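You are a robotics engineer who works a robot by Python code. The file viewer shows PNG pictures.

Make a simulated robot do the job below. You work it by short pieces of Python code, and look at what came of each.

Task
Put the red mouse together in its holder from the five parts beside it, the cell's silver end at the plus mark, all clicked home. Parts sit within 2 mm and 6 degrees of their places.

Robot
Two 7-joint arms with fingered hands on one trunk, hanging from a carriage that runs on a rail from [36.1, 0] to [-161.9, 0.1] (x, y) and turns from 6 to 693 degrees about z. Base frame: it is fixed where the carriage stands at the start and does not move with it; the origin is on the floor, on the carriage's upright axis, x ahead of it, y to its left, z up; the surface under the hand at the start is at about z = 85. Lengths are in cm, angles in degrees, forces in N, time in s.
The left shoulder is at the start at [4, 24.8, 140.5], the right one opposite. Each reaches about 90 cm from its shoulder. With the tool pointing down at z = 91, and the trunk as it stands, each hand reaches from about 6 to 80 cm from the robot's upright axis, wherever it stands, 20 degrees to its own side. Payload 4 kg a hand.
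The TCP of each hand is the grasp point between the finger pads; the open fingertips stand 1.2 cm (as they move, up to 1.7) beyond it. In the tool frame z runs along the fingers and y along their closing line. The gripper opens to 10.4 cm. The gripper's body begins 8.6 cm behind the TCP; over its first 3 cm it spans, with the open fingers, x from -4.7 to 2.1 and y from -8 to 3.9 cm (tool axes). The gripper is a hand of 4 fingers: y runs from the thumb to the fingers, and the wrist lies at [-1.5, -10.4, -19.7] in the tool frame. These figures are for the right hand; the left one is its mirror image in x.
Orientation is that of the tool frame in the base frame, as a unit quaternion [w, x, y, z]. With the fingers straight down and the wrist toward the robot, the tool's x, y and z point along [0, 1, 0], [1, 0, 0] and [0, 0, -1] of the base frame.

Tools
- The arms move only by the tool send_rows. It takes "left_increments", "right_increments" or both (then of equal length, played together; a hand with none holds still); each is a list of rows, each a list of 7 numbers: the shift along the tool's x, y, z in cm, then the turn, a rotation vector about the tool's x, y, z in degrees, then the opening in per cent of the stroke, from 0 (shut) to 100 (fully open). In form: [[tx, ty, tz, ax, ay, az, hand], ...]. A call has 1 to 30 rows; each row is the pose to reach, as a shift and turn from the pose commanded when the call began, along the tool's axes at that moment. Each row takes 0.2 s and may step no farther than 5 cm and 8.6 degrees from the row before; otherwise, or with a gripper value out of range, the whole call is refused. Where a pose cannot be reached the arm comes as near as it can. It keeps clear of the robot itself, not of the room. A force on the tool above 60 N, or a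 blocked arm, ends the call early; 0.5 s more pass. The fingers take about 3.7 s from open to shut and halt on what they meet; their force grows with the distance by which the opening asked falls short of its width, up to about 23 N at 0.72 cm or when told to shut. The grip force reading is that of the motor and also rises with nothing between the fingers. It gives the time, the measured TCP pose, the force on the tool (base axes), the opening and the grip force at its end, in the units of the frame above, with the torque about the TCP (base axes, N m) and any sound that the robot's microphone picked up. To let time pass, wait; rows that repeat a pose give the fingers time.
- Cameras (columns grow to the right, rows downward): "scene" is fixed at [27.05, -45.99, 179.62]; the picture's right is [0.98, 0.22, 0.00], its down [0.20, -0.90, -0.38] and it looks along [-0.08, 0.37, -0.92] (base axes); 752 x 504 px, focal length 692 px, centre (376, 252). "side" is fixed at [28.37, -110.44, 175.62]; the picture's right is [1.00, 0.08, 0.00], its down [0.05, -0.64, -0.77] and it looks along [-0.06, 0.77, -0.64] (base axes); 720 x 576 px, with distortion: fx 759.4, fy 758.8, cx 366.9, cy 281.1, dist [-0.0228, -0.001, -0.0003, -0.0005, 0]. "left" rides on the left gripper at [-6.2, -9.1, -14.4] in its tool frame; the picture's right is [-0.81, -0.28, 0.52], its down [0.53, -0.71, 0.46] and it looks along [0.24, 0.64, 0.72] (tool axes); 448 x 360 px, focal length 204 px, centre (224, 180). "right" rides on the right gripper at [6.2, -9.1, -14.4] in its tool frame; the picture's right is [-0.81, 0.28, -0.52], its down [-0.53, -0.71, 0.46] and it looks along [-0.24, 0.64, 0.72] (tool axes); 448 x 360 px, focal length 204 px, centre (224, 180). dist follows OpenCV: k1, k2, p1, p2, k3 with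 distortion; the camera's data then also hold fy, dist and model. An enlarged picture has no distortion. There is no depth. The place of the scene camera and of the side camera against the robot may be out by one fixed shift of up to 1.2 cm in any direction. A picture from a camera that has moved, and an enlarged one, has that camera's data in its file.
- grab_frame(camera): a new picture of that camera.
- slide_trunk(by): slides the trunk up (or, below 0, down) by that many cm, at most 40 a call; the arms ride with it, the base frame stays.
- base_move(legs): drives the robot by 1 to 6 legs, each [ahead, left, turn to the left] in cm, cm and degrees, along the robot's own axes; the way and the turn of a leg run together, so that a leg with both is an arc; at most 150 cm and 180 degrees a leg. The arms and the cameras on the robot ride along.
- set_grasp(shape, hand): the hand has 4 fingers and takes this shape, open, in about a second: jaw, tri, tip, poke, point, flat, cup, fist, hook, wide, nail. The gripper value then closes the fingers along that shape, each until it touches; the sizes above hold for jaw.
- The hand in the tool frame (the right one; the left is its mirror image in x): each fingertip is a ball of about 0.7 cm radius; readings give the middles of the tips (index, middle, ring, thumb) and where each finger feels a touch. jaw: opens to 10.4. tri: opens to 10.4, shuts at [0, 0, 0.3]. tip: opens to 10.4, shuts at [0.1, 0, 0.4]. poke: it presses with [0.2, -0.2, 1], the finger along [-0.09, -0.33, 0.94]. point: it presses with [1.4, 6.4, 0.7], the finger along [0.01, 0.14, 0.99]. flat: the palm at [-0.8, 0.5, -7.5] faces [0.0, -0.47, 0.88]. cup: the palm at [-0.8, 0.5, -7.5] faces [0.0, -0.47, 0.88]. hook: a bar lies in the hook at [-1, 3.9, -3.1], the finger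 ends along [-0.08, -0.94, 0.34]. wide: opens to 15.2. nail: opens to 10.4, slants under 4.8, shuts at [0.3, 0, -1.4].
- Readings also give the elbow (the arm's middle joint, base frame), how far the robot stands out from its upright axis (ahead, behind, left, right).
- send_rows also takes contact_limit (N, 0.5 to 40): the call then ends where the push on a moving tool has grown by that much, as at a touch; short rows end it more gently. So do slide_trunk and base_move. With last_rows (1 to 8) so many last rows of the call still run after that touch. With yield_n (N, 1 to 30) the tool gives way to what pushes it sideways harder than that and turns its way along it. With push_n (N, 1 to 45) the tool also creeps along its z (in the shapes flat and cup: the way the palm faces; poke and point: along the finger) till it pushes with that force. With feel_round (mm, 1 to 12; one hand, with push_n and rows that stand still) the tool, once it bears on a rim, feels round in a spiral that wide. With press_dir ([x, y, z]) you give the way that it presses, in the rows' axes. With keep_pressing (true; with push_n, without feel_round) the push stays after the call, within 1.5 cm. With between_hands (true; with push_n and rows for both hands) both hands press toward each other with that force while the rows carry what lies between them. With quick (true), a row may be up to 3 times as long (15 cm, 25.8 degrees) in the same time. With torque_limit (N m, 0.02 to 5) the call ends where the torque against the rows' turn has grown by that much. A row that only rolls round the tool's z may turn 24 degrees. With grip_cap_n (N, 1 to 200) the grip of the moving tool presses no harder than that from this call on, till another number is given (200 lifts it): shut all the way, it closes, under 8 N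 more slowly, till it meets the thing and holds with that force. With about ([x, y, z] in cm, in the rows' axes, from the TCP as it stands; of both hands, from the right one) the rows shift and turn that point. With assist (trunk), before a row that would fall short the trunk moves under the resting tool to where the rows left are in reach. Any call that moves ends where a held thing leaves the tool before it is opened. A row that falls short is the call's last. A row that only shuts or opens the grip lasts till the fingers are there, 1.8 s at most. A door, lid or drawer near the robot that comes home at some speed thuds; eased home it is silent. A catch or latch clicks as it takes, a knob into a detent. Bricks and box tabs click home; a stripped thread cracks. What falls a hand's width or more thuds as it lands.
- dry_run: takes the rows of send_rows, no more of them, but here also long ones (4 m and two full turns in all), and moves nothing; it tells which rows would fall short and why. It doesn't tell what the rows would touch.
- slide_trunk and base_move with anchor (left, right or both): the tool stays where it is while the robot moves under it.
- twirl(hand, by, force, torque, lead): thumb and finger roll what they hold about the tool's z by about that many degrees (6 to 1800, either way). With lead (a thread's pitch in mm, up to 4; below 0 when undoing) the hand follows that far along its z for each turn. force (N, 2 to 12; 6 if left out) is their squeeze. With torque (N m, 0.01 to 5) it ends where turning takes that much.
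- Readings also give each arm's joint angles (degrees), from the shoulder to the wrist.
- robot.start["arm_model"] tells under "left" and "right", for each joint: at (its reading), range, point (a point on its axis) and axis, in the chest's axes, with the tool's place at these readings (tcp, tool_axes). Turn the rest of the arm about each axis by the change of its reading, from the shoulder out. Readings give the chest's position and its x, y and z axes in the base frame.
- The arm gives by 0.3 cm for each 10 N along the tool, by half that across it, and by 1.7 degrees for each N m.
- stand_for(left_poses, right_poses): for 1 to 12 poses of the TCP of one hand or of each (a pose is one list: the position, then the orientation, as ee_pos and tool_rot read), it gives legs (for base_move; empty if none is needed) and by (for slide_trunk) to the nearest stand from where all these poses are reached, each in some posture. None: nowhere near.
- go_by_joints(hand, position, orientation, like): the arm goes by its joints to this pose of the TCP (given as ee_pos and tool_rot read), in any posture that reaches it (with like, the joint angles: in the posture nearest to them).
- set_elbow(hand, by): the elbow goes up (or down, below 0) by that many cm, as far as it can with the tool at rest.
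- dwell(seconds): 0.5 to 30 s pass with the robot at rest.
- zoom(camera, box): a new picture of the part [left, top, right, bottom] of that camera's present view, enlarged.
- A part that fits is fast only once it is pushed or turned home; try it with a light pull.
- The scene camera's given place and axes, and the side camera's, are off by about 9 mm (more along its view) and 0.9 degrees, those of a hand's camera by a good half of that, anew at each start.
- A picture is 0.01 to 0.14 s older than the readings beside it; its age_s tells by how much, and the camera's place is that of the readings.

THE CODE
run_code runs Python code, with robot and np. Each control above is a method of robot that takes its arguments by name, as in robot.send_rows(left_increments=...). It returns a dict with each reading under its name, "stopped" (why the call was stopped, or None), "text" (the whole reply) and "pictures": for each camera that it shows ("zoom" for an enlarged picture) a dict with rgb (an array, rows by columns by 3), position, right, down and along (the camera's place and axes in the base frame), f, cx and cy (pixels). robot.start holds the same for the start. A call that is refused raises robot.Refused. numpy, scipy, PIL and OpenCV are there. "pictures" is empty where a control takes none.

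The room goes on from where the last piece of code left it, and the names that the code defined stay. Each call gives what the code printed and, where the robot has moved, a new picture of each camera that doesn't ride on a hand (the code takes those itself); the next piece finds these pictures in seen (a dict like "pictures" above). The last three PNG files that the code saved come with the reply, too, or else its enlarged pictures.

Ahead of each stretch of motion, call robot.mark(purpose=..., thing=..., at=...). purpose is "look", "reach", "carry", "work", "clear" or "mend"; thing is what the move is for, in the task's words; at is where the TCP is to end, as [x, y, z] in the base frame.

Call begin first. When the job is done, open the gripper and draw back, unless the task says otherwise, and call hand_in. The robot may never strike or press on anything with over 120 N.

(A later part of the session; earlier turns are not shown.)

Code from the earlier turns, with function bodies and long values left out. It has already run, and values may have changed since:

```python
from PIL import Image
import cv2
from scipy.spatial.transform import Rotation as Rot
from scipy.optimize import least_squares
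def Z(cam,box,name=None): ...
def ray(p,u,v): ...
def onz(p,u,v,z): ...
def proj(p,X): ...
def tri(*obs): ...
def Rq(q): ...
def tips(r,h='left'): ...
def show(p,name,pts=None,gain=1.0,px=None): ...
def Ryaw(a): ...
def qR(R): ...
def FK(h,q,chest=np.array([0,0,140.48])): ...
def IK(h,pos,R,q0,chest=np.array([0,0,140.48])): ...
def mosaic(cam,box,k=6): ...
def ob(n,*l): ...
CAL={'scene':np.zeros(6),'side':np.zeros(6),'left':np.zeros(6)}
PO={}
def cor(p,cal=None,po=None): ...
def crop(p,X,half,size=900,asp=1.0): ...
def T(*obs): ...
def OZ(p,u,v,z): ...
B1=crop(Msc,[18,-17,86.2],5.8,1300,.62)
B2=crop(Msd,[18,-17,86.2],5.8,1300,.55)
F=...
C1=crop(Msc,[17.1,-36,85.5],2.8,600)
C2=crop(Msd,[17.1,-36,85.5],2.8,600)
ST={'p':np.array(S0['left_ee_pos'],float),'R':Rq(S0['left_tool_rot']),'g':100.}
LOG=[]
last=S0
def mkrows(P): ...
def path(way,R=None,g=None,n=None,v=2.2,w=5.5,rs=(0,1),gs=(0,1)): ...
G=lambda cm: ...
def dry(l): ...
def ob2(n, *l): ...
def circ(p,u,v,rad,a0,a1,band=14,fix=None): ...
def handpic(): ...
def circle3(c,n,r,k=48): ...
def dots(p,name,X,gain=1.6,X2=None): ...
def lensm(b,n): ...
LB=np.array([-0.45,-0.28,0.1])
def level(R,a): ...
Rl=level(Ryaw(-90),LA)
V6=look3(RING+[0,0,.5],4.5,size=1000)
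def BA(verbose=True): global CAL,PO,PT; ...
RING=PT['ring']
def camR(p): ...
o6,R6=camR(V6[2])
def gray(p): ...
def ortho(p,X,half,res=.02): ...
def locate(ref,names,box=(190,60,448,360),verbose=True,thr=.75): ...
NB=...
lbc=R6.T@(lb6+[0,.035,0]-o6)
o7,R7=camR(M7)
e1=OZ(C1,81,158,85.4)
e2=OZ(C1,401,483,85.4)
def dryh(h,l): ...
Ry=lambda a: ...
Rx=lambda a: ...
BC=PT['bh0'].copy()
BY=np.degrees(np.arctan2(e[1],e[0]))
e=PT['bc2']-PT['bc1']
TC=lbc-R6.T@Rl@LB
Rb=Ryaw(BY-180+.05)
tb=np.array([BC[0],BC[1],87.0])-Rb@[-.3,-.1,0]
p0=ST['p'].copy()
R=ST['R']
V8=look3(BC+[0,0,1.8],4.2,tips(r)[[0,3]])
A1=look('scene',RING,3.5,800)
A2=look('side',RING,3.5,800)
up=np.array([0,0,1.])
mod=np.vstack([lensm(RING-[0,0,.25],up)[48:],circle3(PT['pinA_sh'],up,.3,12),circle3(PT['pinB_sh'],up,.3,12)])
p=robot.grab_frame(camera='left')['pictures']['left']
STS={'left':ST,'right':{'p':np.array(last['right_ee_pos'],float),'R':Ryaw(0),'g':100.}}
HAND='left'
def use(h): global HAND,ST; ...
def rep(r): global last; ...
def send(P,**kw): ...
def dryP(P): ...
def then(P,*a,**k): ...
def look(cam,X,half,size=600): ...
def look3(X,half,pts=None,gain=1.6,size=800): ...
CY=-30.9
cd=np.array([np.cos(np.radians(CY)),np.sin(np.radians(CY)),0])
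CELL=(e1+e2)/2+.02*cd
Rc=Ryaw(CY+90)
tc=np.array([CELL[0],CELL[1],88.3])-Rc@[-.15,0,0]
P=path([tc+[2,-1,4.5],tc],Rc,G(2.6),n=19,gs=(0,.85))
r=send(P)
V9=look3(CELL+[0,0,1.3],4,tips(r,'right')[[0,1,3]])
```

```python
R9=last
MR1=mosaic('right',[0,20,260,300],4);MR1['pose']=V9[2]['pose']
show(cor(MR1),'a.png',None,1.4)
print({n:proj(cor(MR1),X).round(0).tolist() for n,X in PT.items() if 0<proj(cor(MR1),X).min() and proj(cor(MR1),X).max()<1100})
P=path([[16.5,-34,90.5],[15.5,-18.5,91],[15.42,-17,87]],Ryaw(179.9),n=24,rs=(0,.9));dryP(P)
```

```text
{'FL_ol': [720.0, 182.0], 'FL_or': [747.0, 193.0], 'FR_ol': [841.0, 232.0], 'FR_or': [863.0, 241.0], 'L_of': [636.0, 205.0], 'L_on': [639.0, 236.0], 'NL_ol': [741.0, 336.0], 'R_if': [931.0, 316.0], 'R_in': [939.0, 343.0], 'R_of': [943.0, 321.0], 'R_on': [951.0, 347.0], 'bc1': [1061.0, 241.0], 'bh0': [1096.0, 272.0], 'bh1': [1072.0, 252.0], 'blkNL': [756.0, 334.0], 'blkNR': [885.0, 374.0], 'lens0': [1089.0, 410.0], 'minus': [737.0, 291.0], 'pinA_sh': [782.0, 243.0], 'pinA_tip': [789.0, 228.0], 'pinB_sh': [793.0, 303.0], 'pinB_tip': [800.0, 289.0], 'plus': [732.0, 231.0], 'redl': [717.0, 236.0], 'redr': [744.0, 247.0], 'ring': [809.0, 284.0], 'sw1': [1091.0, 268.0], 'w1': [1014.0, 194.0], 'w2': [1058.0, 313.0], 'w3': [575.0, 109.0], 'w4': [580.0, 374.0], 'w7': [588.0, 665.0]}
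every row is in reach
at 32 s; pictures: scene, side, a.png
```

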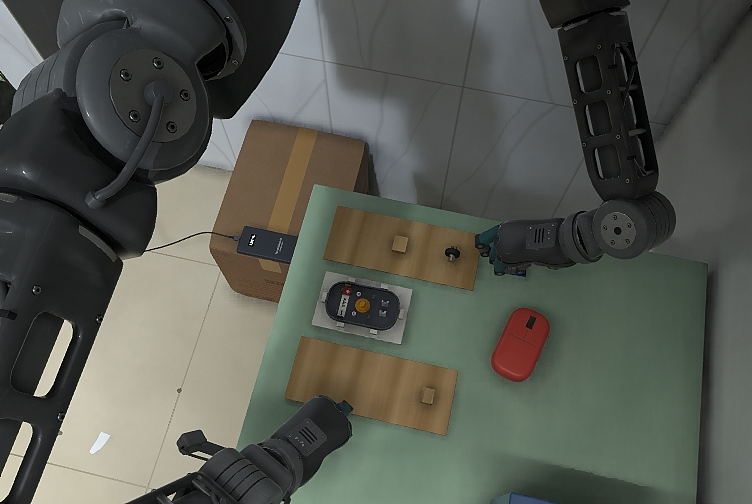

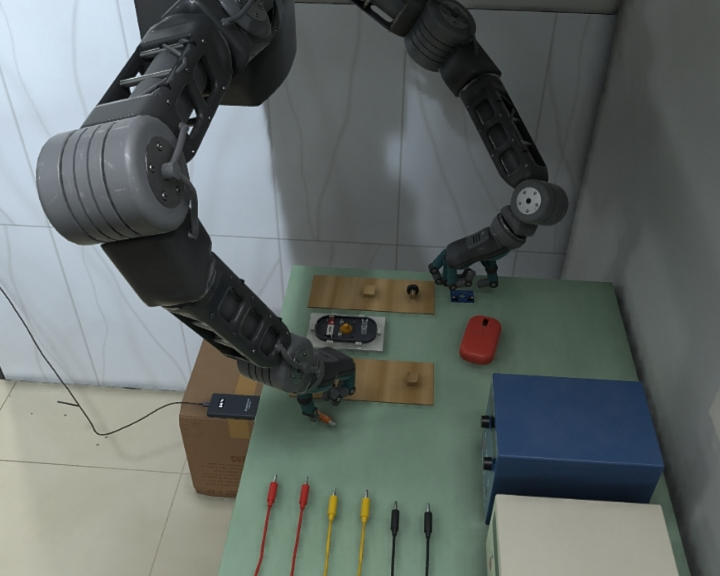

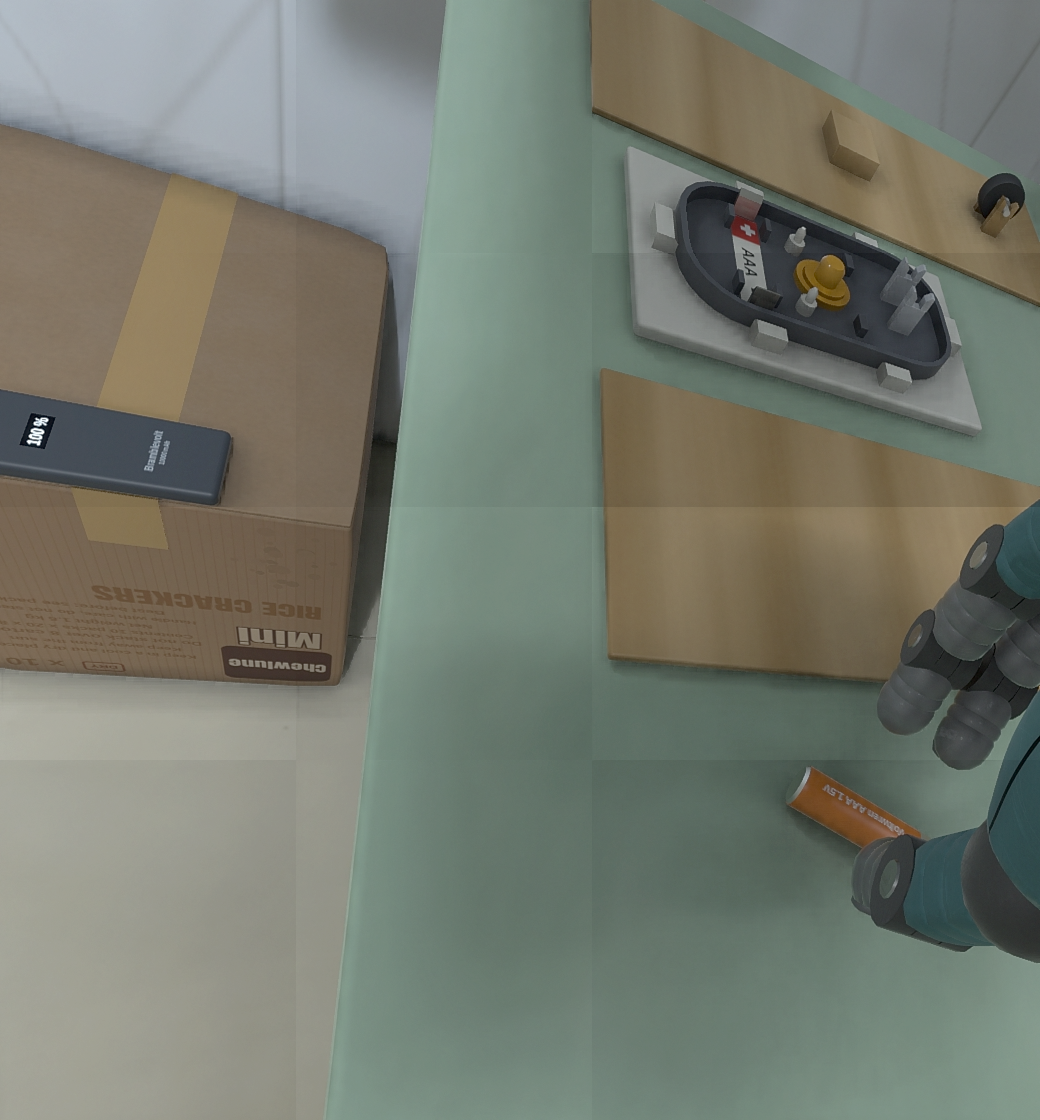

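```python
vv=T((C1,110,189),(C2,104,198));print(vv)
OR=[(PT[n],MR1,uv) for n,uv in {'w3':(592,108),'w4':(601,369),'w7':(609,657),'plus':(748,230),'L_of':(655,203),'L_on':(657,234),'NL_ol':(757,333),'blkNR':(899,371),'pinA_tip':(803,228),'pinB_tip':(815,288)}.items()]+[(vv[0],V9[2],(273,318))]
s=least_squares(lambda x:np.r_[np.concatenate([(proj(cor(p,{'right':x}),X)-uv)*816/p['f'] for X,p,uv in OR]),x/.5],np.zeros(6),loss='soft_l1');CAL['right']=s.x;print(s.x,s.fun.round(1))
ti=T((V9[2],458,132),(V9[1],426,167));tm=T((V9[2],592,210),(V9[1],569,240));print(ti,tm)
for X in (ti[0],tm[0]): print('tool',Rc.T@(X-ST['p']),'rel cell',Rc.T@(X-CELL))
def cellm(c,d,L=4.26):
    return np.vstack([circle3(c-d*L/2,d,.525,20),circle3(c+d*L/2,d,.525,20),circle3(c+d*(L/2+.1),d,.18,8)])
cc=(e1+e2)/2
Image.fromarray(np.hstack([dots(C1,None,cellm(cc,cd),1.2),dots(C2,None,cellm(cc,cd),1.2)])).save('a.png');dots(V9[2],'b.png',cellm(cc,cd))
```

```text
(array([ 15.282, -35.444,  86.039]), [0.01, 0.01])
[-0.364  0.167 -0.308 -0.029 -0.079 -0.279] [ 0.5  0.4 -1.1  0.9  0.5 -1.7 -0.6 -0.2 -0.7  0.4  0.2 -0.3  0.6  0.1 -1.   0.7  0.6 -1.1  0.3 -1.  -0.   0.8 -0.7  0.3 -0.6 -0.1 -0.2 -0.6]
(array([ 16.748, -34.062,  87.757]), [0.04, 0.04]) (array([ 18.287, -34.867,  87.726]), [0.049, 0.049])
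tool [0.938 1.913 0.543] rel cell [ 1.088  1.913 -2.357]
tool [-0.796  2.013  0.574] rel cell [-0.646  2.013 -2.326]
at 32 s; pictures: a.png, b.png
```

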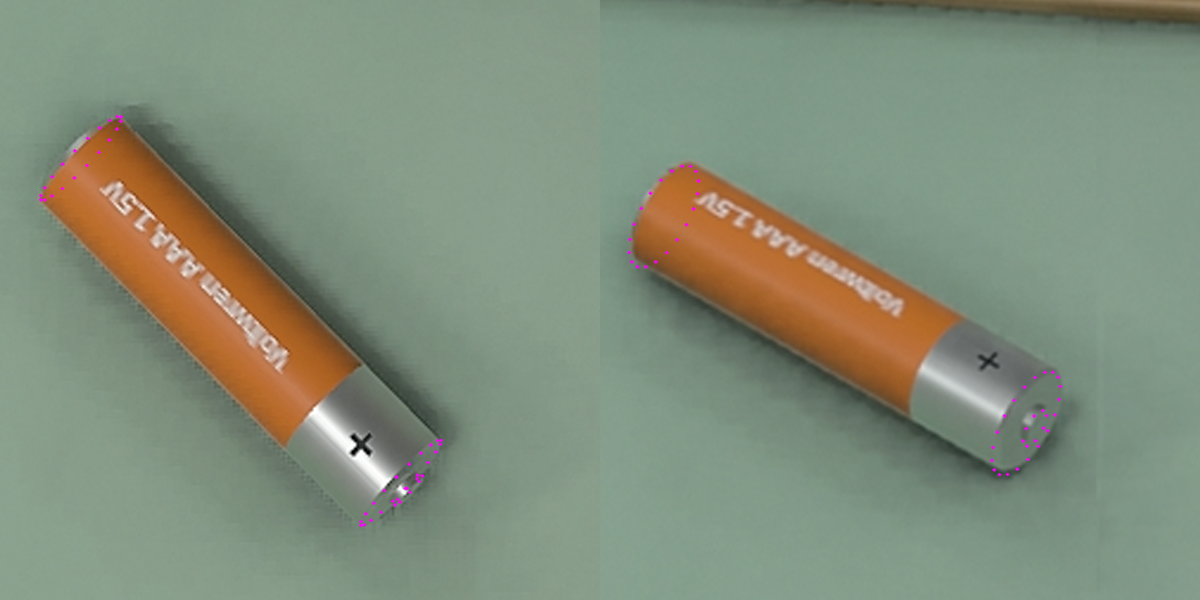

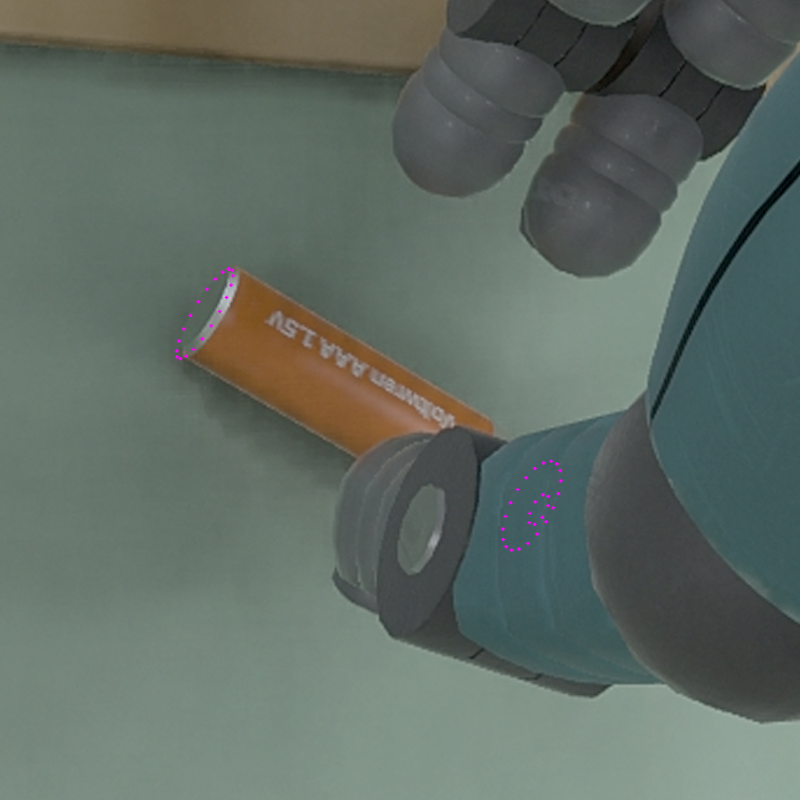

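```python
ST['p']=ST['p']-[0,0,.13]
tg=ST['p']+Rc@[-.2,.1,0]-[0,0,2.12]
r=send(path([tg],g=G(2.0),n=6),contact_limit=2.5)
V10=look3(CELL+[0,0,.5],3.2)
```

```text
t 33.8 | pos [16.61, -36.28, 86.28] cmd [ 16.79 -36.2   86.28] rot err [ 0.22 -0.06  0.16] F [-1.1, 0.0, 0.5] M [-0.03, 0.0, 0.0] w 2.16 gf 0.0
    right_fingertips: [[0.83, 1.69, 0.36], [-0.87, 1.75, 0.36], [-2.6, -0.73, -5.48], [0.03, -1.77, 0.35]] | right_touch: [-, -, -, [0.35, -2.06, 1.19]] | right_joint angles: [44.4, 91.7, -120.0, 115.2, 34.0, 9.5, -1.0] | right_elbow: [4.04, -57.39, 138.17] | right joints allow a turn about the tool's z of: [0.0, 0.0] | chest position: [-0.03, 0.02, 140.53] | stopped in row 6 (right hand): the force on the tool changed by as much as was asked; the commanded pose now lies on the row's line, as far along as the tool got
at 34 s; pictures: scene, side, a.png, b.png, c.png
```

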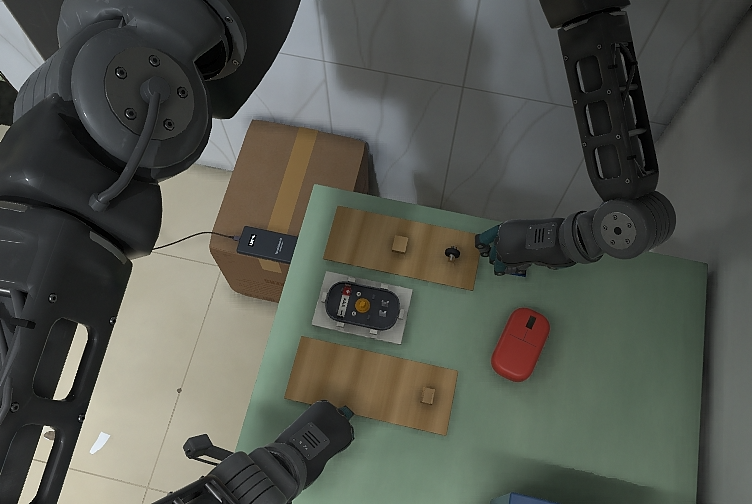

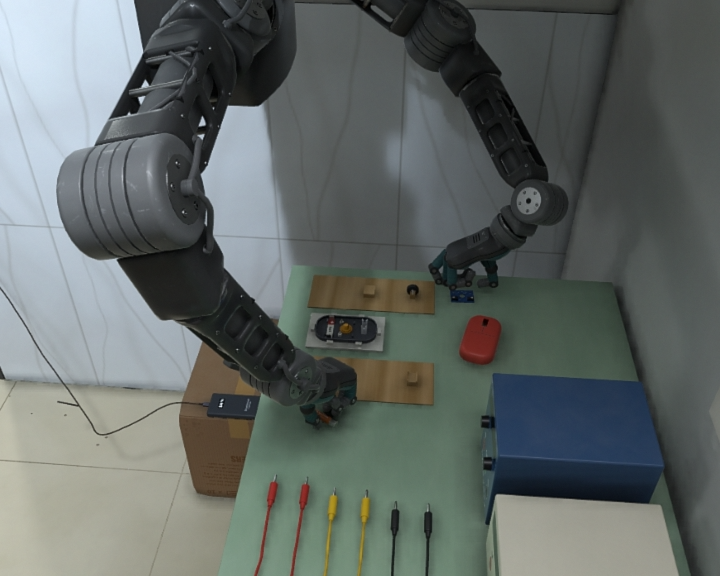

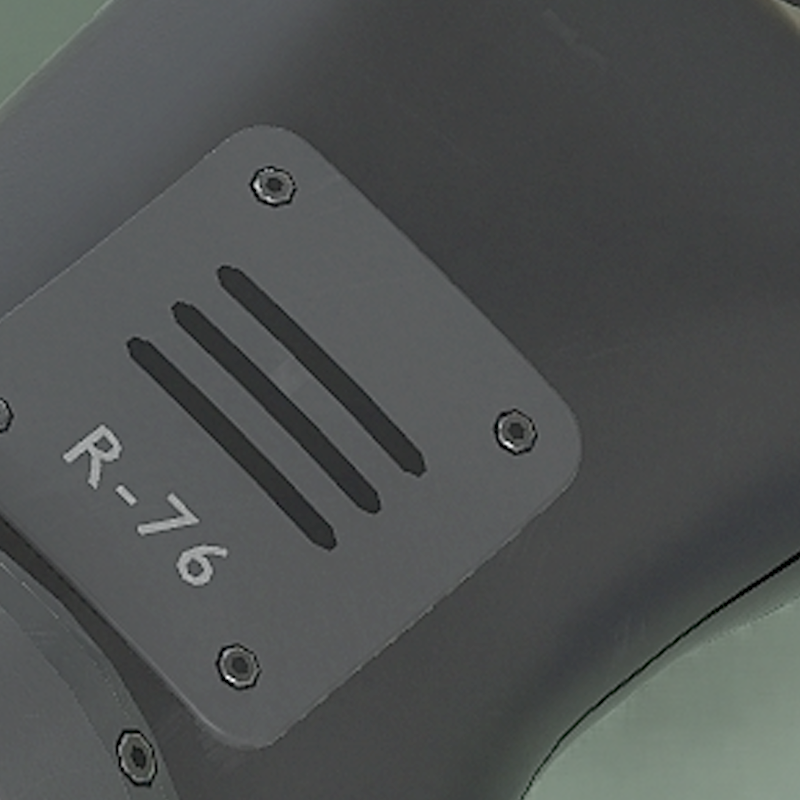

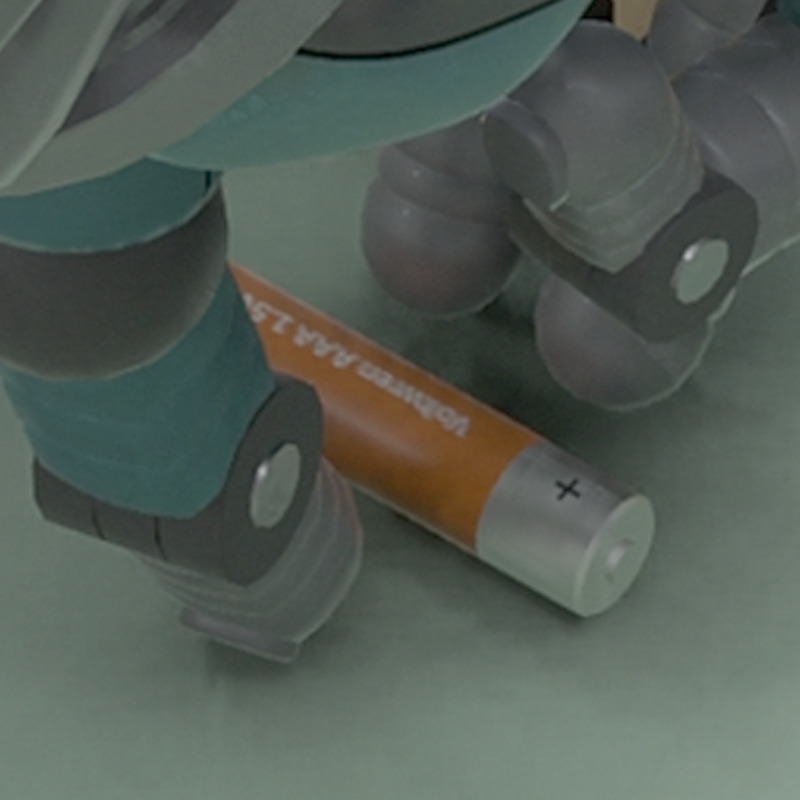

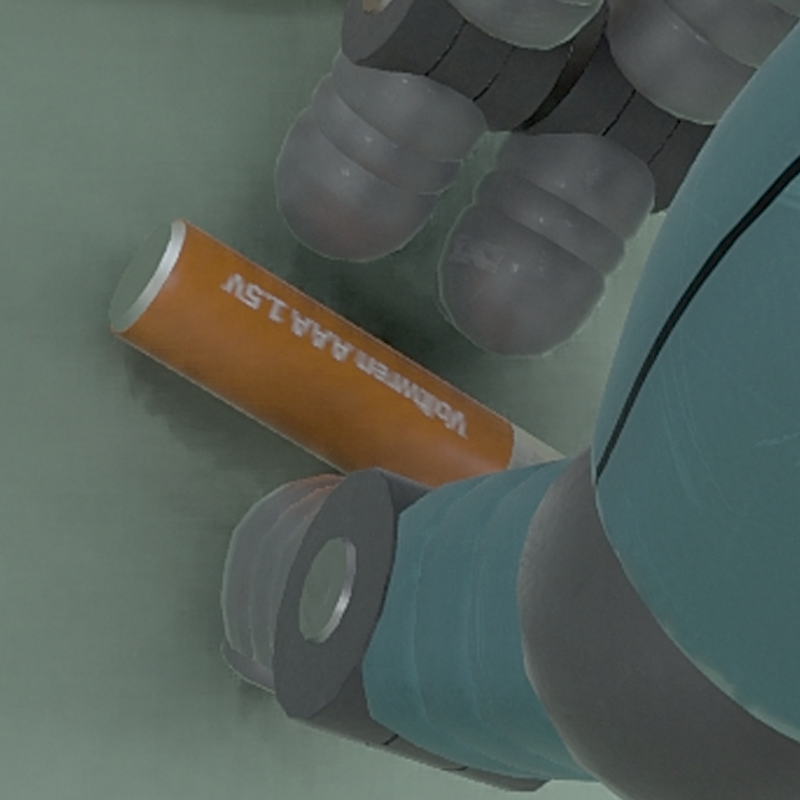

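```python
ct=np.array([0,-1.7,.5]);Rn=Rc@Rx(3);p=ST['p']+Rc@ct-Rn@ct
r=send([(p,Rn,G(1.7)),(p,Rn,0),(p,Rn,0)],grip_cap_n=8)
V11=look3(CELL+[0,0,.5],3.2)
```

```text
t 35.3 | pos [16.58, -36.2, 86.26] cmd [ 16.81 -36.18  86.19] rot err [ 0.13 -0.04 -0.09] F [-0.1, 1.6, 4.1] M [0.09, -0.01, 0.02] w 1.32 gf 4.5
    right_mean force: [0.22, 0.89, 3.24] | right_fingertips: [[0.85, 1.09, 0.32], [-0.83, 1.28, 0.17], [-2.52, -0.47, -6.42], [0.12, -0.88, 0.23]] | right_touch: [[0.76, 1.04, 0.93], [-0.94, 0.61, 0.45], -, [0.17, -0.31, 0.45]] | right_joint angles: [45.7, 91.6, -120.2, 116.9, 39.0, 4.4, -5.5] | right_elbow: [4.15, -57.22, 138.05] | right joints allow a turn about the tool's z of: [0.0, 0.0] | chest position: [0.04, -0.01, 140.59]
at 35 s; pictures: scene, side, a.png, b.png, c.png
```

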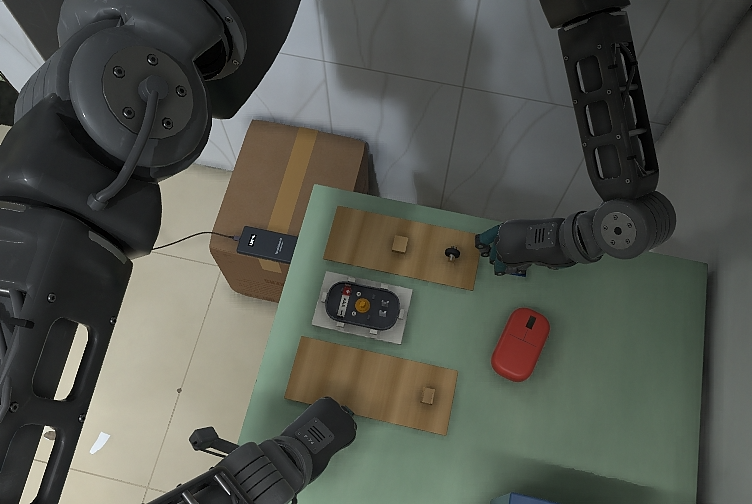

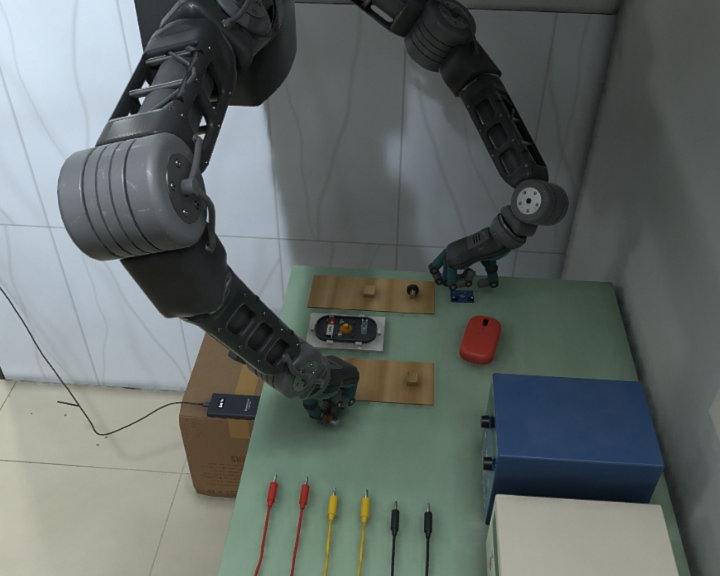

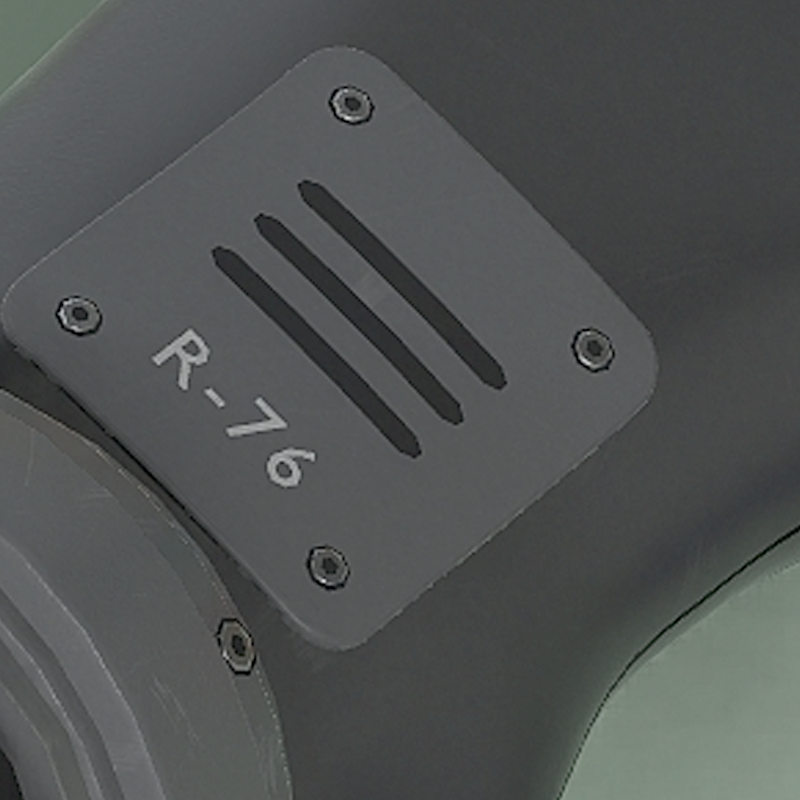

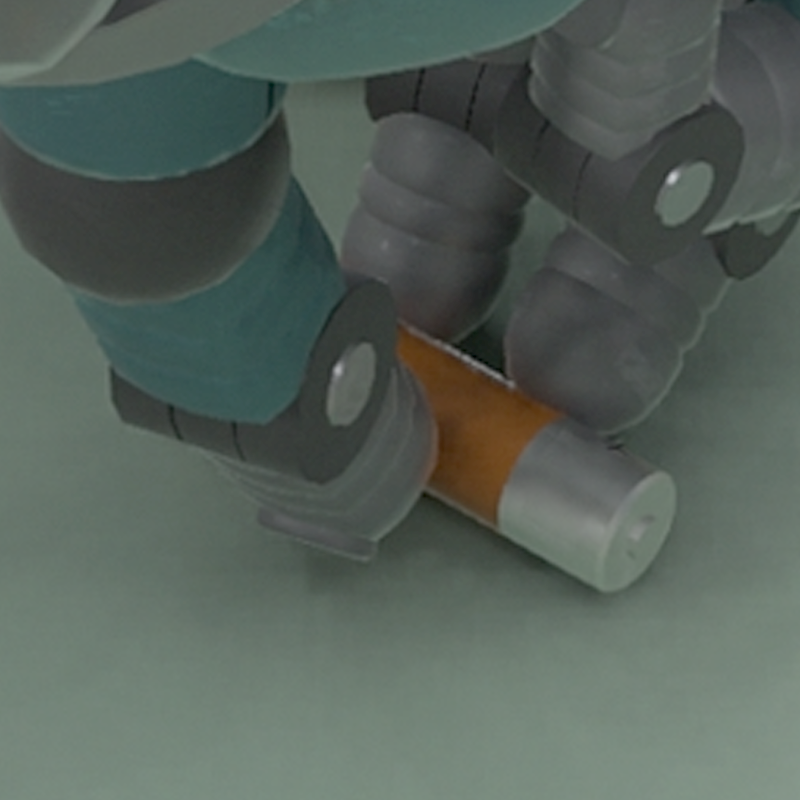

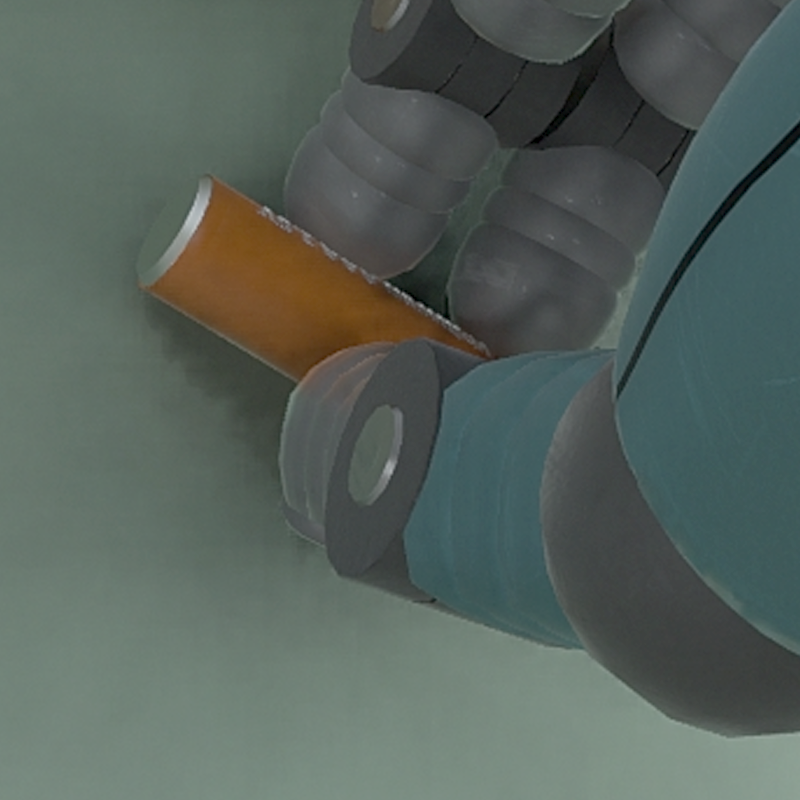

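```python
robot.mark(purpose='carry',thing='cell',at=[15.42,-17.0,87.3])
r=send(path([ST['p']+[0,0,1.0]],n=4))
V12=look3(CELL+[0,0,1.4],3.2)
```

```text
t 36.6 | pos [16.68, -36.17, 87.19] cmd [ 16.81 -36.18  87.19] rot err [ 0.03 -0.    0.05] F [0.5, -1.0, 0.0] M [-0.02, 0.03, 0.0] w 1.32 gf 5.3
    right_fingertips: [[0.85, 1.09, 0.32], [-0.92, 1.16, 0.33], [-2.46, -0.51, -6.19], [0.09, -0.86, 0.14]] | right_touch: [[0.88, 0.66, 0.47], [-0.89, 0.56, 0.45], -, [0.06, -0.32, 0.42]] | right_joint angles: [40.5, 93.4, -114.3, 118.6, 30.9, 3.7, 2.4] | right_elbow: [3.23, -57.32, 139.09] | right joints allow a turn about the tool's z of: [0.0, 0.0] | chest position: [0.03, 0.0, 140.58]
at 37 s; pictures: scene, side, a.png, b.png, c.png
```

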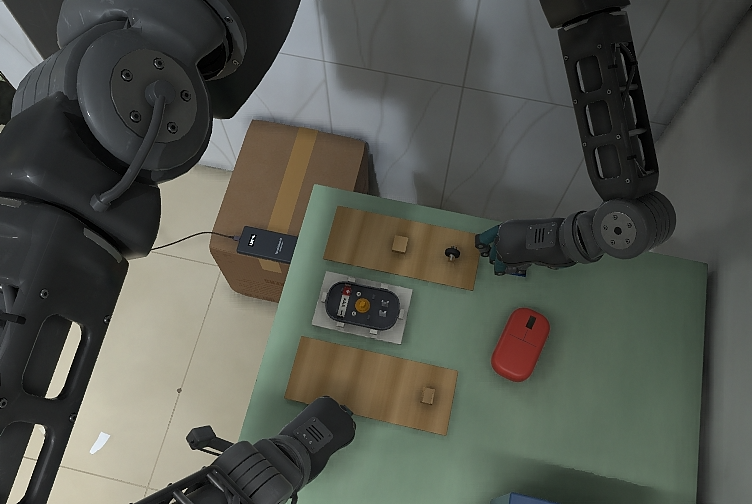

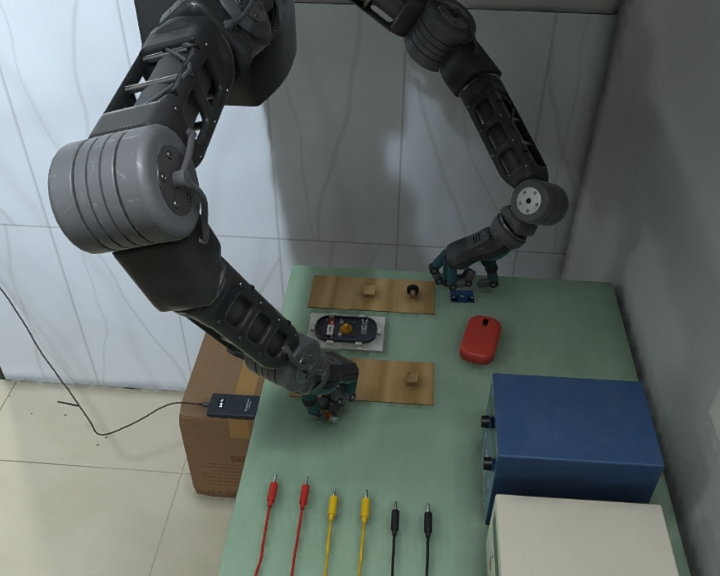

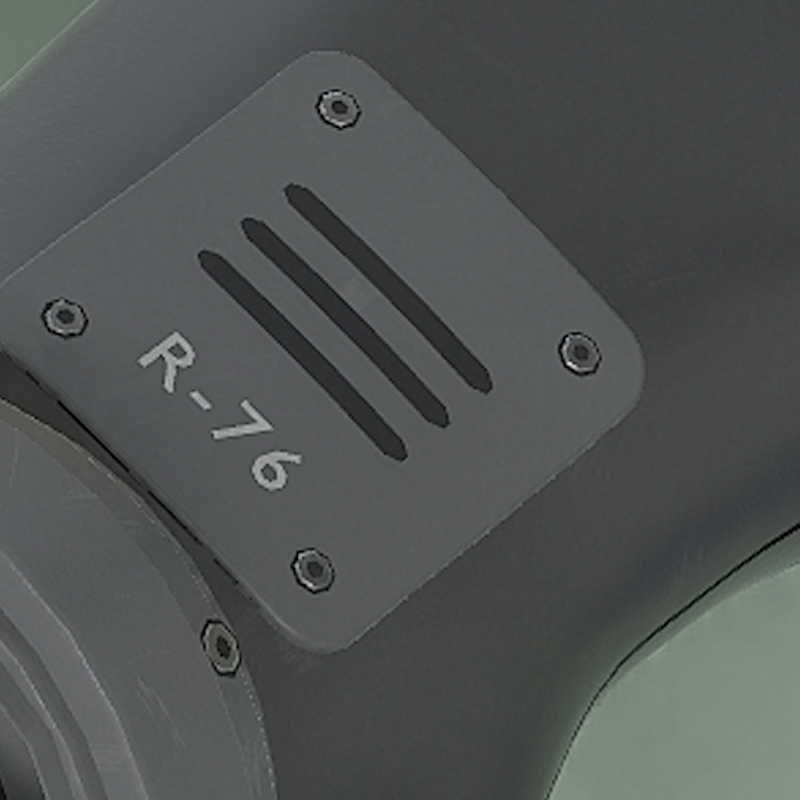

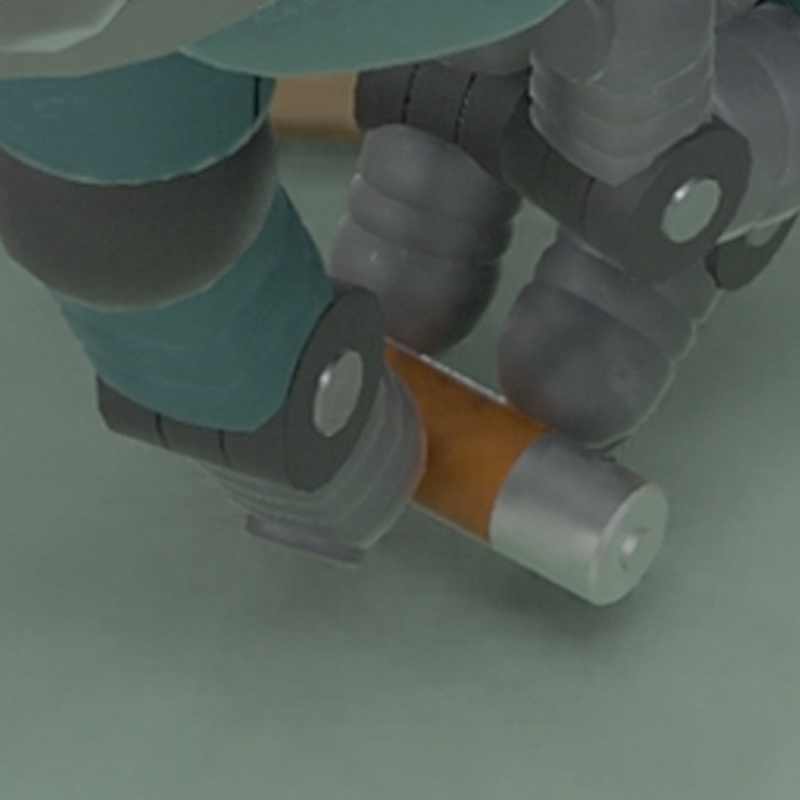

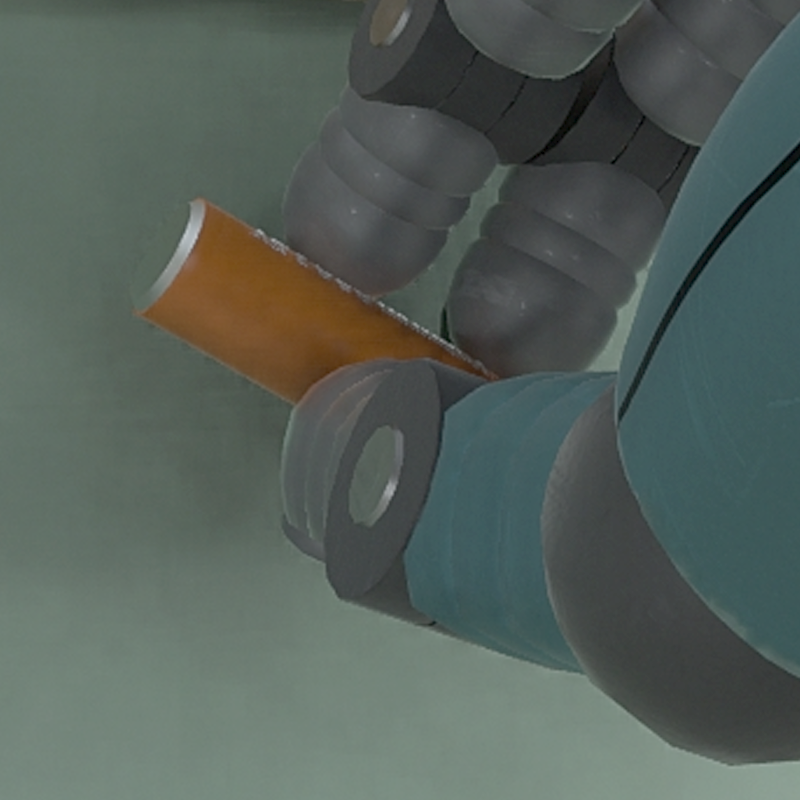

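```python
def locate(ref,names,box=None,verbose=True,thr=.75):
    cam=HAND;box=box or {'left':(190,60,448,360),'right':(0,20,260,360)}[cam]
    M=mosaic(cam,list(box),4);M['pose']=cam[0].replace('l','t')+'%.2f'%last['time'];PO[M['pose']]=np.zeros(6)
    lg=lambda a:np.log(cv2.cvtColor(a,cv2.COLOR_RGB2GRAY).astype(np.float32)+8)
    for it in range(2):
        O=[]
        for n in names:
            X=PT[n] if isinstance(n,str) else np.array(n)
            a,k1=ortho(ref,X,.3);b,k2=ortho(M,X,.8 if it==0 else .44)
            if not(k1 and k2): continue
            c=cv2.matchTemplate(lg(b),lg(a),cv2.TM_CCOEFF_NORMED);j,i=np.unravel_index(c.argmax(),c.shape)
            if c.max()<thr or min(i,j)==0 or max(i,j)==len(c)-1: continue
            sp=lambda l,m,r:.5*(l-r)/(l-2*m+r)
            m=(len(c)-1)/2;d=np.array([i+sp(*c[j,i-1:i+2])-m,-(j+sp(*c[j-1:j+2,i])-m),0])*.02
            O.append((n,X,proj(cor(M),X+d)))
        if not O: print('no matches');return M
        f=lambda x:np.r_[np.concatenate([proj(cor(M,None,{M['pose']:x}),X)-uv for n,X,uv in O])/.5,x[:3]/.15,x[3:]/.08]
        s=least_squares(f,PO[M['pose']],loss='soft_l1',f_scale=1)
        s=least_squares(f,s.x,loss='cauchy',f_scale=2);PO[M['pose']]=s.x
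    if verbose: print('loc',s.x,len(O),np.abs(s.fun[:-6]*.5).reshape(-1,2).max(1).round(1))
    return M
M12=locate(MR1,NB+['blkNL','blkNR'])
def fitcell(ends,edges,c0,d0):
    def un(x): return x[:3],(d0+x[3:])/np.linalg.norm(d0+x[3:])
    def f(x):
        c,d=un(x);r=[x[3:]@d0]
        for p,u,v,s in ends:
            o,e=ray(cor(p),u,v);r+=list(np.cross(c+s*d-o,e))
        for p,u,v in edges:
            o,e=ray(cor(p),u,v);n=np.cross(e,d);r.append(abs((c-o)@n)/np.linalg.norm(n)-.52)
        return np.array(r)
    s=least_squares(f,np.r_[c0,0,0,0]);print('res',s.fun.round(2));return un(s.x)
sd_,rr=V12[1],V12[2]
c12,d12=fitcell([(sd_,630,543,2.12),(rr,169,256,-2.12)],[(rr,203,199),(rr,496,377),(rr,137,314),(rr,296,404),(sd_,412,502),(sd_,590,601),(sd_,388,338),(sd_,650,484)],cc+[0,.2,1],cd)
print(c12,d12,ST['R'].T@(c12-ST['p']),ST['R'].T@d12)
o12,R12=camR(rr);ccam=R12.T@(c12-o12);dcam=R12.T@d12
CT=np.array([0.03,.12,.72]);ST['p']=c12-ST['R']@CT;print(ST['p'])
for k in ['conP_l','conP_r','conM_l','conM_r','gA_l','gA_r','gB_l','gB_r']: print(k,T((B1,*F[k][0]),(B2,*F[k][1]))[0])
h=V6[2]
print('minus foot',OZ(h,688,234,85.83),OZ(h,754,187,85.83),'plus foot',OZ(B2,335,194,85.83),OZ(B2,426,198,85.83),OZ(h,868,656,85.8),OZ(h,941,607,85.8))
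print('minus top',T((h,632,184),(B1,334,582),(B2,364,478)),'plus top',T((h,888,568),(B1,374,68),(B2,333,108)))
show(crop(h,[15.42,-19.2,86.3],1.3,700),'a.png',None,1.3)
```

```text
loc [-0.075  0.105 -0.04  -0.076  0.064  0.176] 18 [0.  0.6 0.  0.1 0.  0.3 0.1 0.2 0.3 0.1 0.2 0.3 0.2 0.6 0.2 0.  3.1 3.1]
res [ 0.    0.02 -0.01 -0.01 -0.    0.   -0.    0.   -0.01  0.   -0.01  0.    0.01  0.   -0.02]
[ 16.801 -36.126  86.301] [ 0.862 -0.507  0.009] [0.032 0.092 0.886] [-1.     0.007 -0.009]
[ 16.784 -36.212  87.026]
conP_l [ 15.017 -14.642  86.75 ]
conP_r [ 15.828 -14.597  86.724]
conM_l [ 15.026 -19.36   86.688]
conM_r [ 15.822 -19.374  86.715]
gA_l [ 14.761 -15.416  86.326]
gA_r [ 16.092 -15.419  86.309]
gB_l [ 14.751 -18.589  86.283]
gB_r [ 16.087 -18.616  86.305]
minus foot [ 15.824 -19.256  85.83 ] [ 15.029 -19.266  85.83 ] plus foot [ 15.021 -14.786  85.83 ] [ 15.849 -14.771  85.83 ] [ 15.79  -14.576  85.8  ] [ 15.062 -14.618  85.8  ]
minus top (array([ 15.823, -19.385,  86.731]), [0.004, 0.007, 0.004]) plus top (array([ 15.02 , -14.635,  86.743]), [0.008, 0.006, 0.012])
at 37 s; pictures: a.png
```

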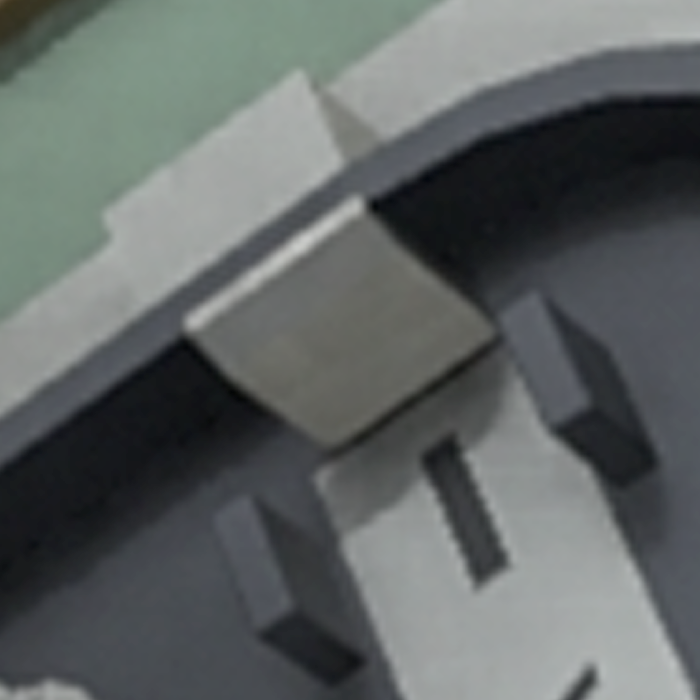

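```python
BAY=np.array([15.425,-17.05,86.35])
dt=ST['R'].T@d12
Rp=Ryaw(179.9)@Rx(3);v=Rp@dt;k=np.cross(v,[0,1,0]);Rp=Rot.from_rotvec(k).as_matrix()@Rp;print(Rp@dt)
tg=BAY+[0,0,1.25]-Rp@CT
P=path([[16.6,-34,89.6],tg+[0,-1.6,2.0],tg],Rp,n=26,rs=(0,.9));dryP(P)
r=send(P)
V13=look3(BAY+[.3,0,.8],4,size=1000)
```

```text
[-0.  1.  0.]
every row is in reach
t 39.2 | pos [16.22, -29.71, 90.05] cmd [ 15.51 -17.01  90.05] rot err [  0.22  -0.31 -67.19] F [0.1, 0.4, -0.1] M [0.0, 0.0, 0.04] w 0.0 gf 7.7
    right_fingertips: [[0.79, 0.49, 0.4], [-0.92, 0.62, 0.43], [-2.46, -0.7, -5.65], [0.0, -0.63, 0.39]] | right_joint angles: [-19.5, 84.2, -39.1, 124.3, -90.1, 40.7, 87.2] | right_elbow: [4.53, -56.94, 135.06] | right joints allow a turn about the tool's z of: [30.0, -180.0] | chest position: [0.03, -0.01, 140.58] | stopped in row 11 (right hand): the held thing left the tool; the commanded pose is now the measured one
at 39 s; pictures: scene, side, a.png, b.png, c.png
```

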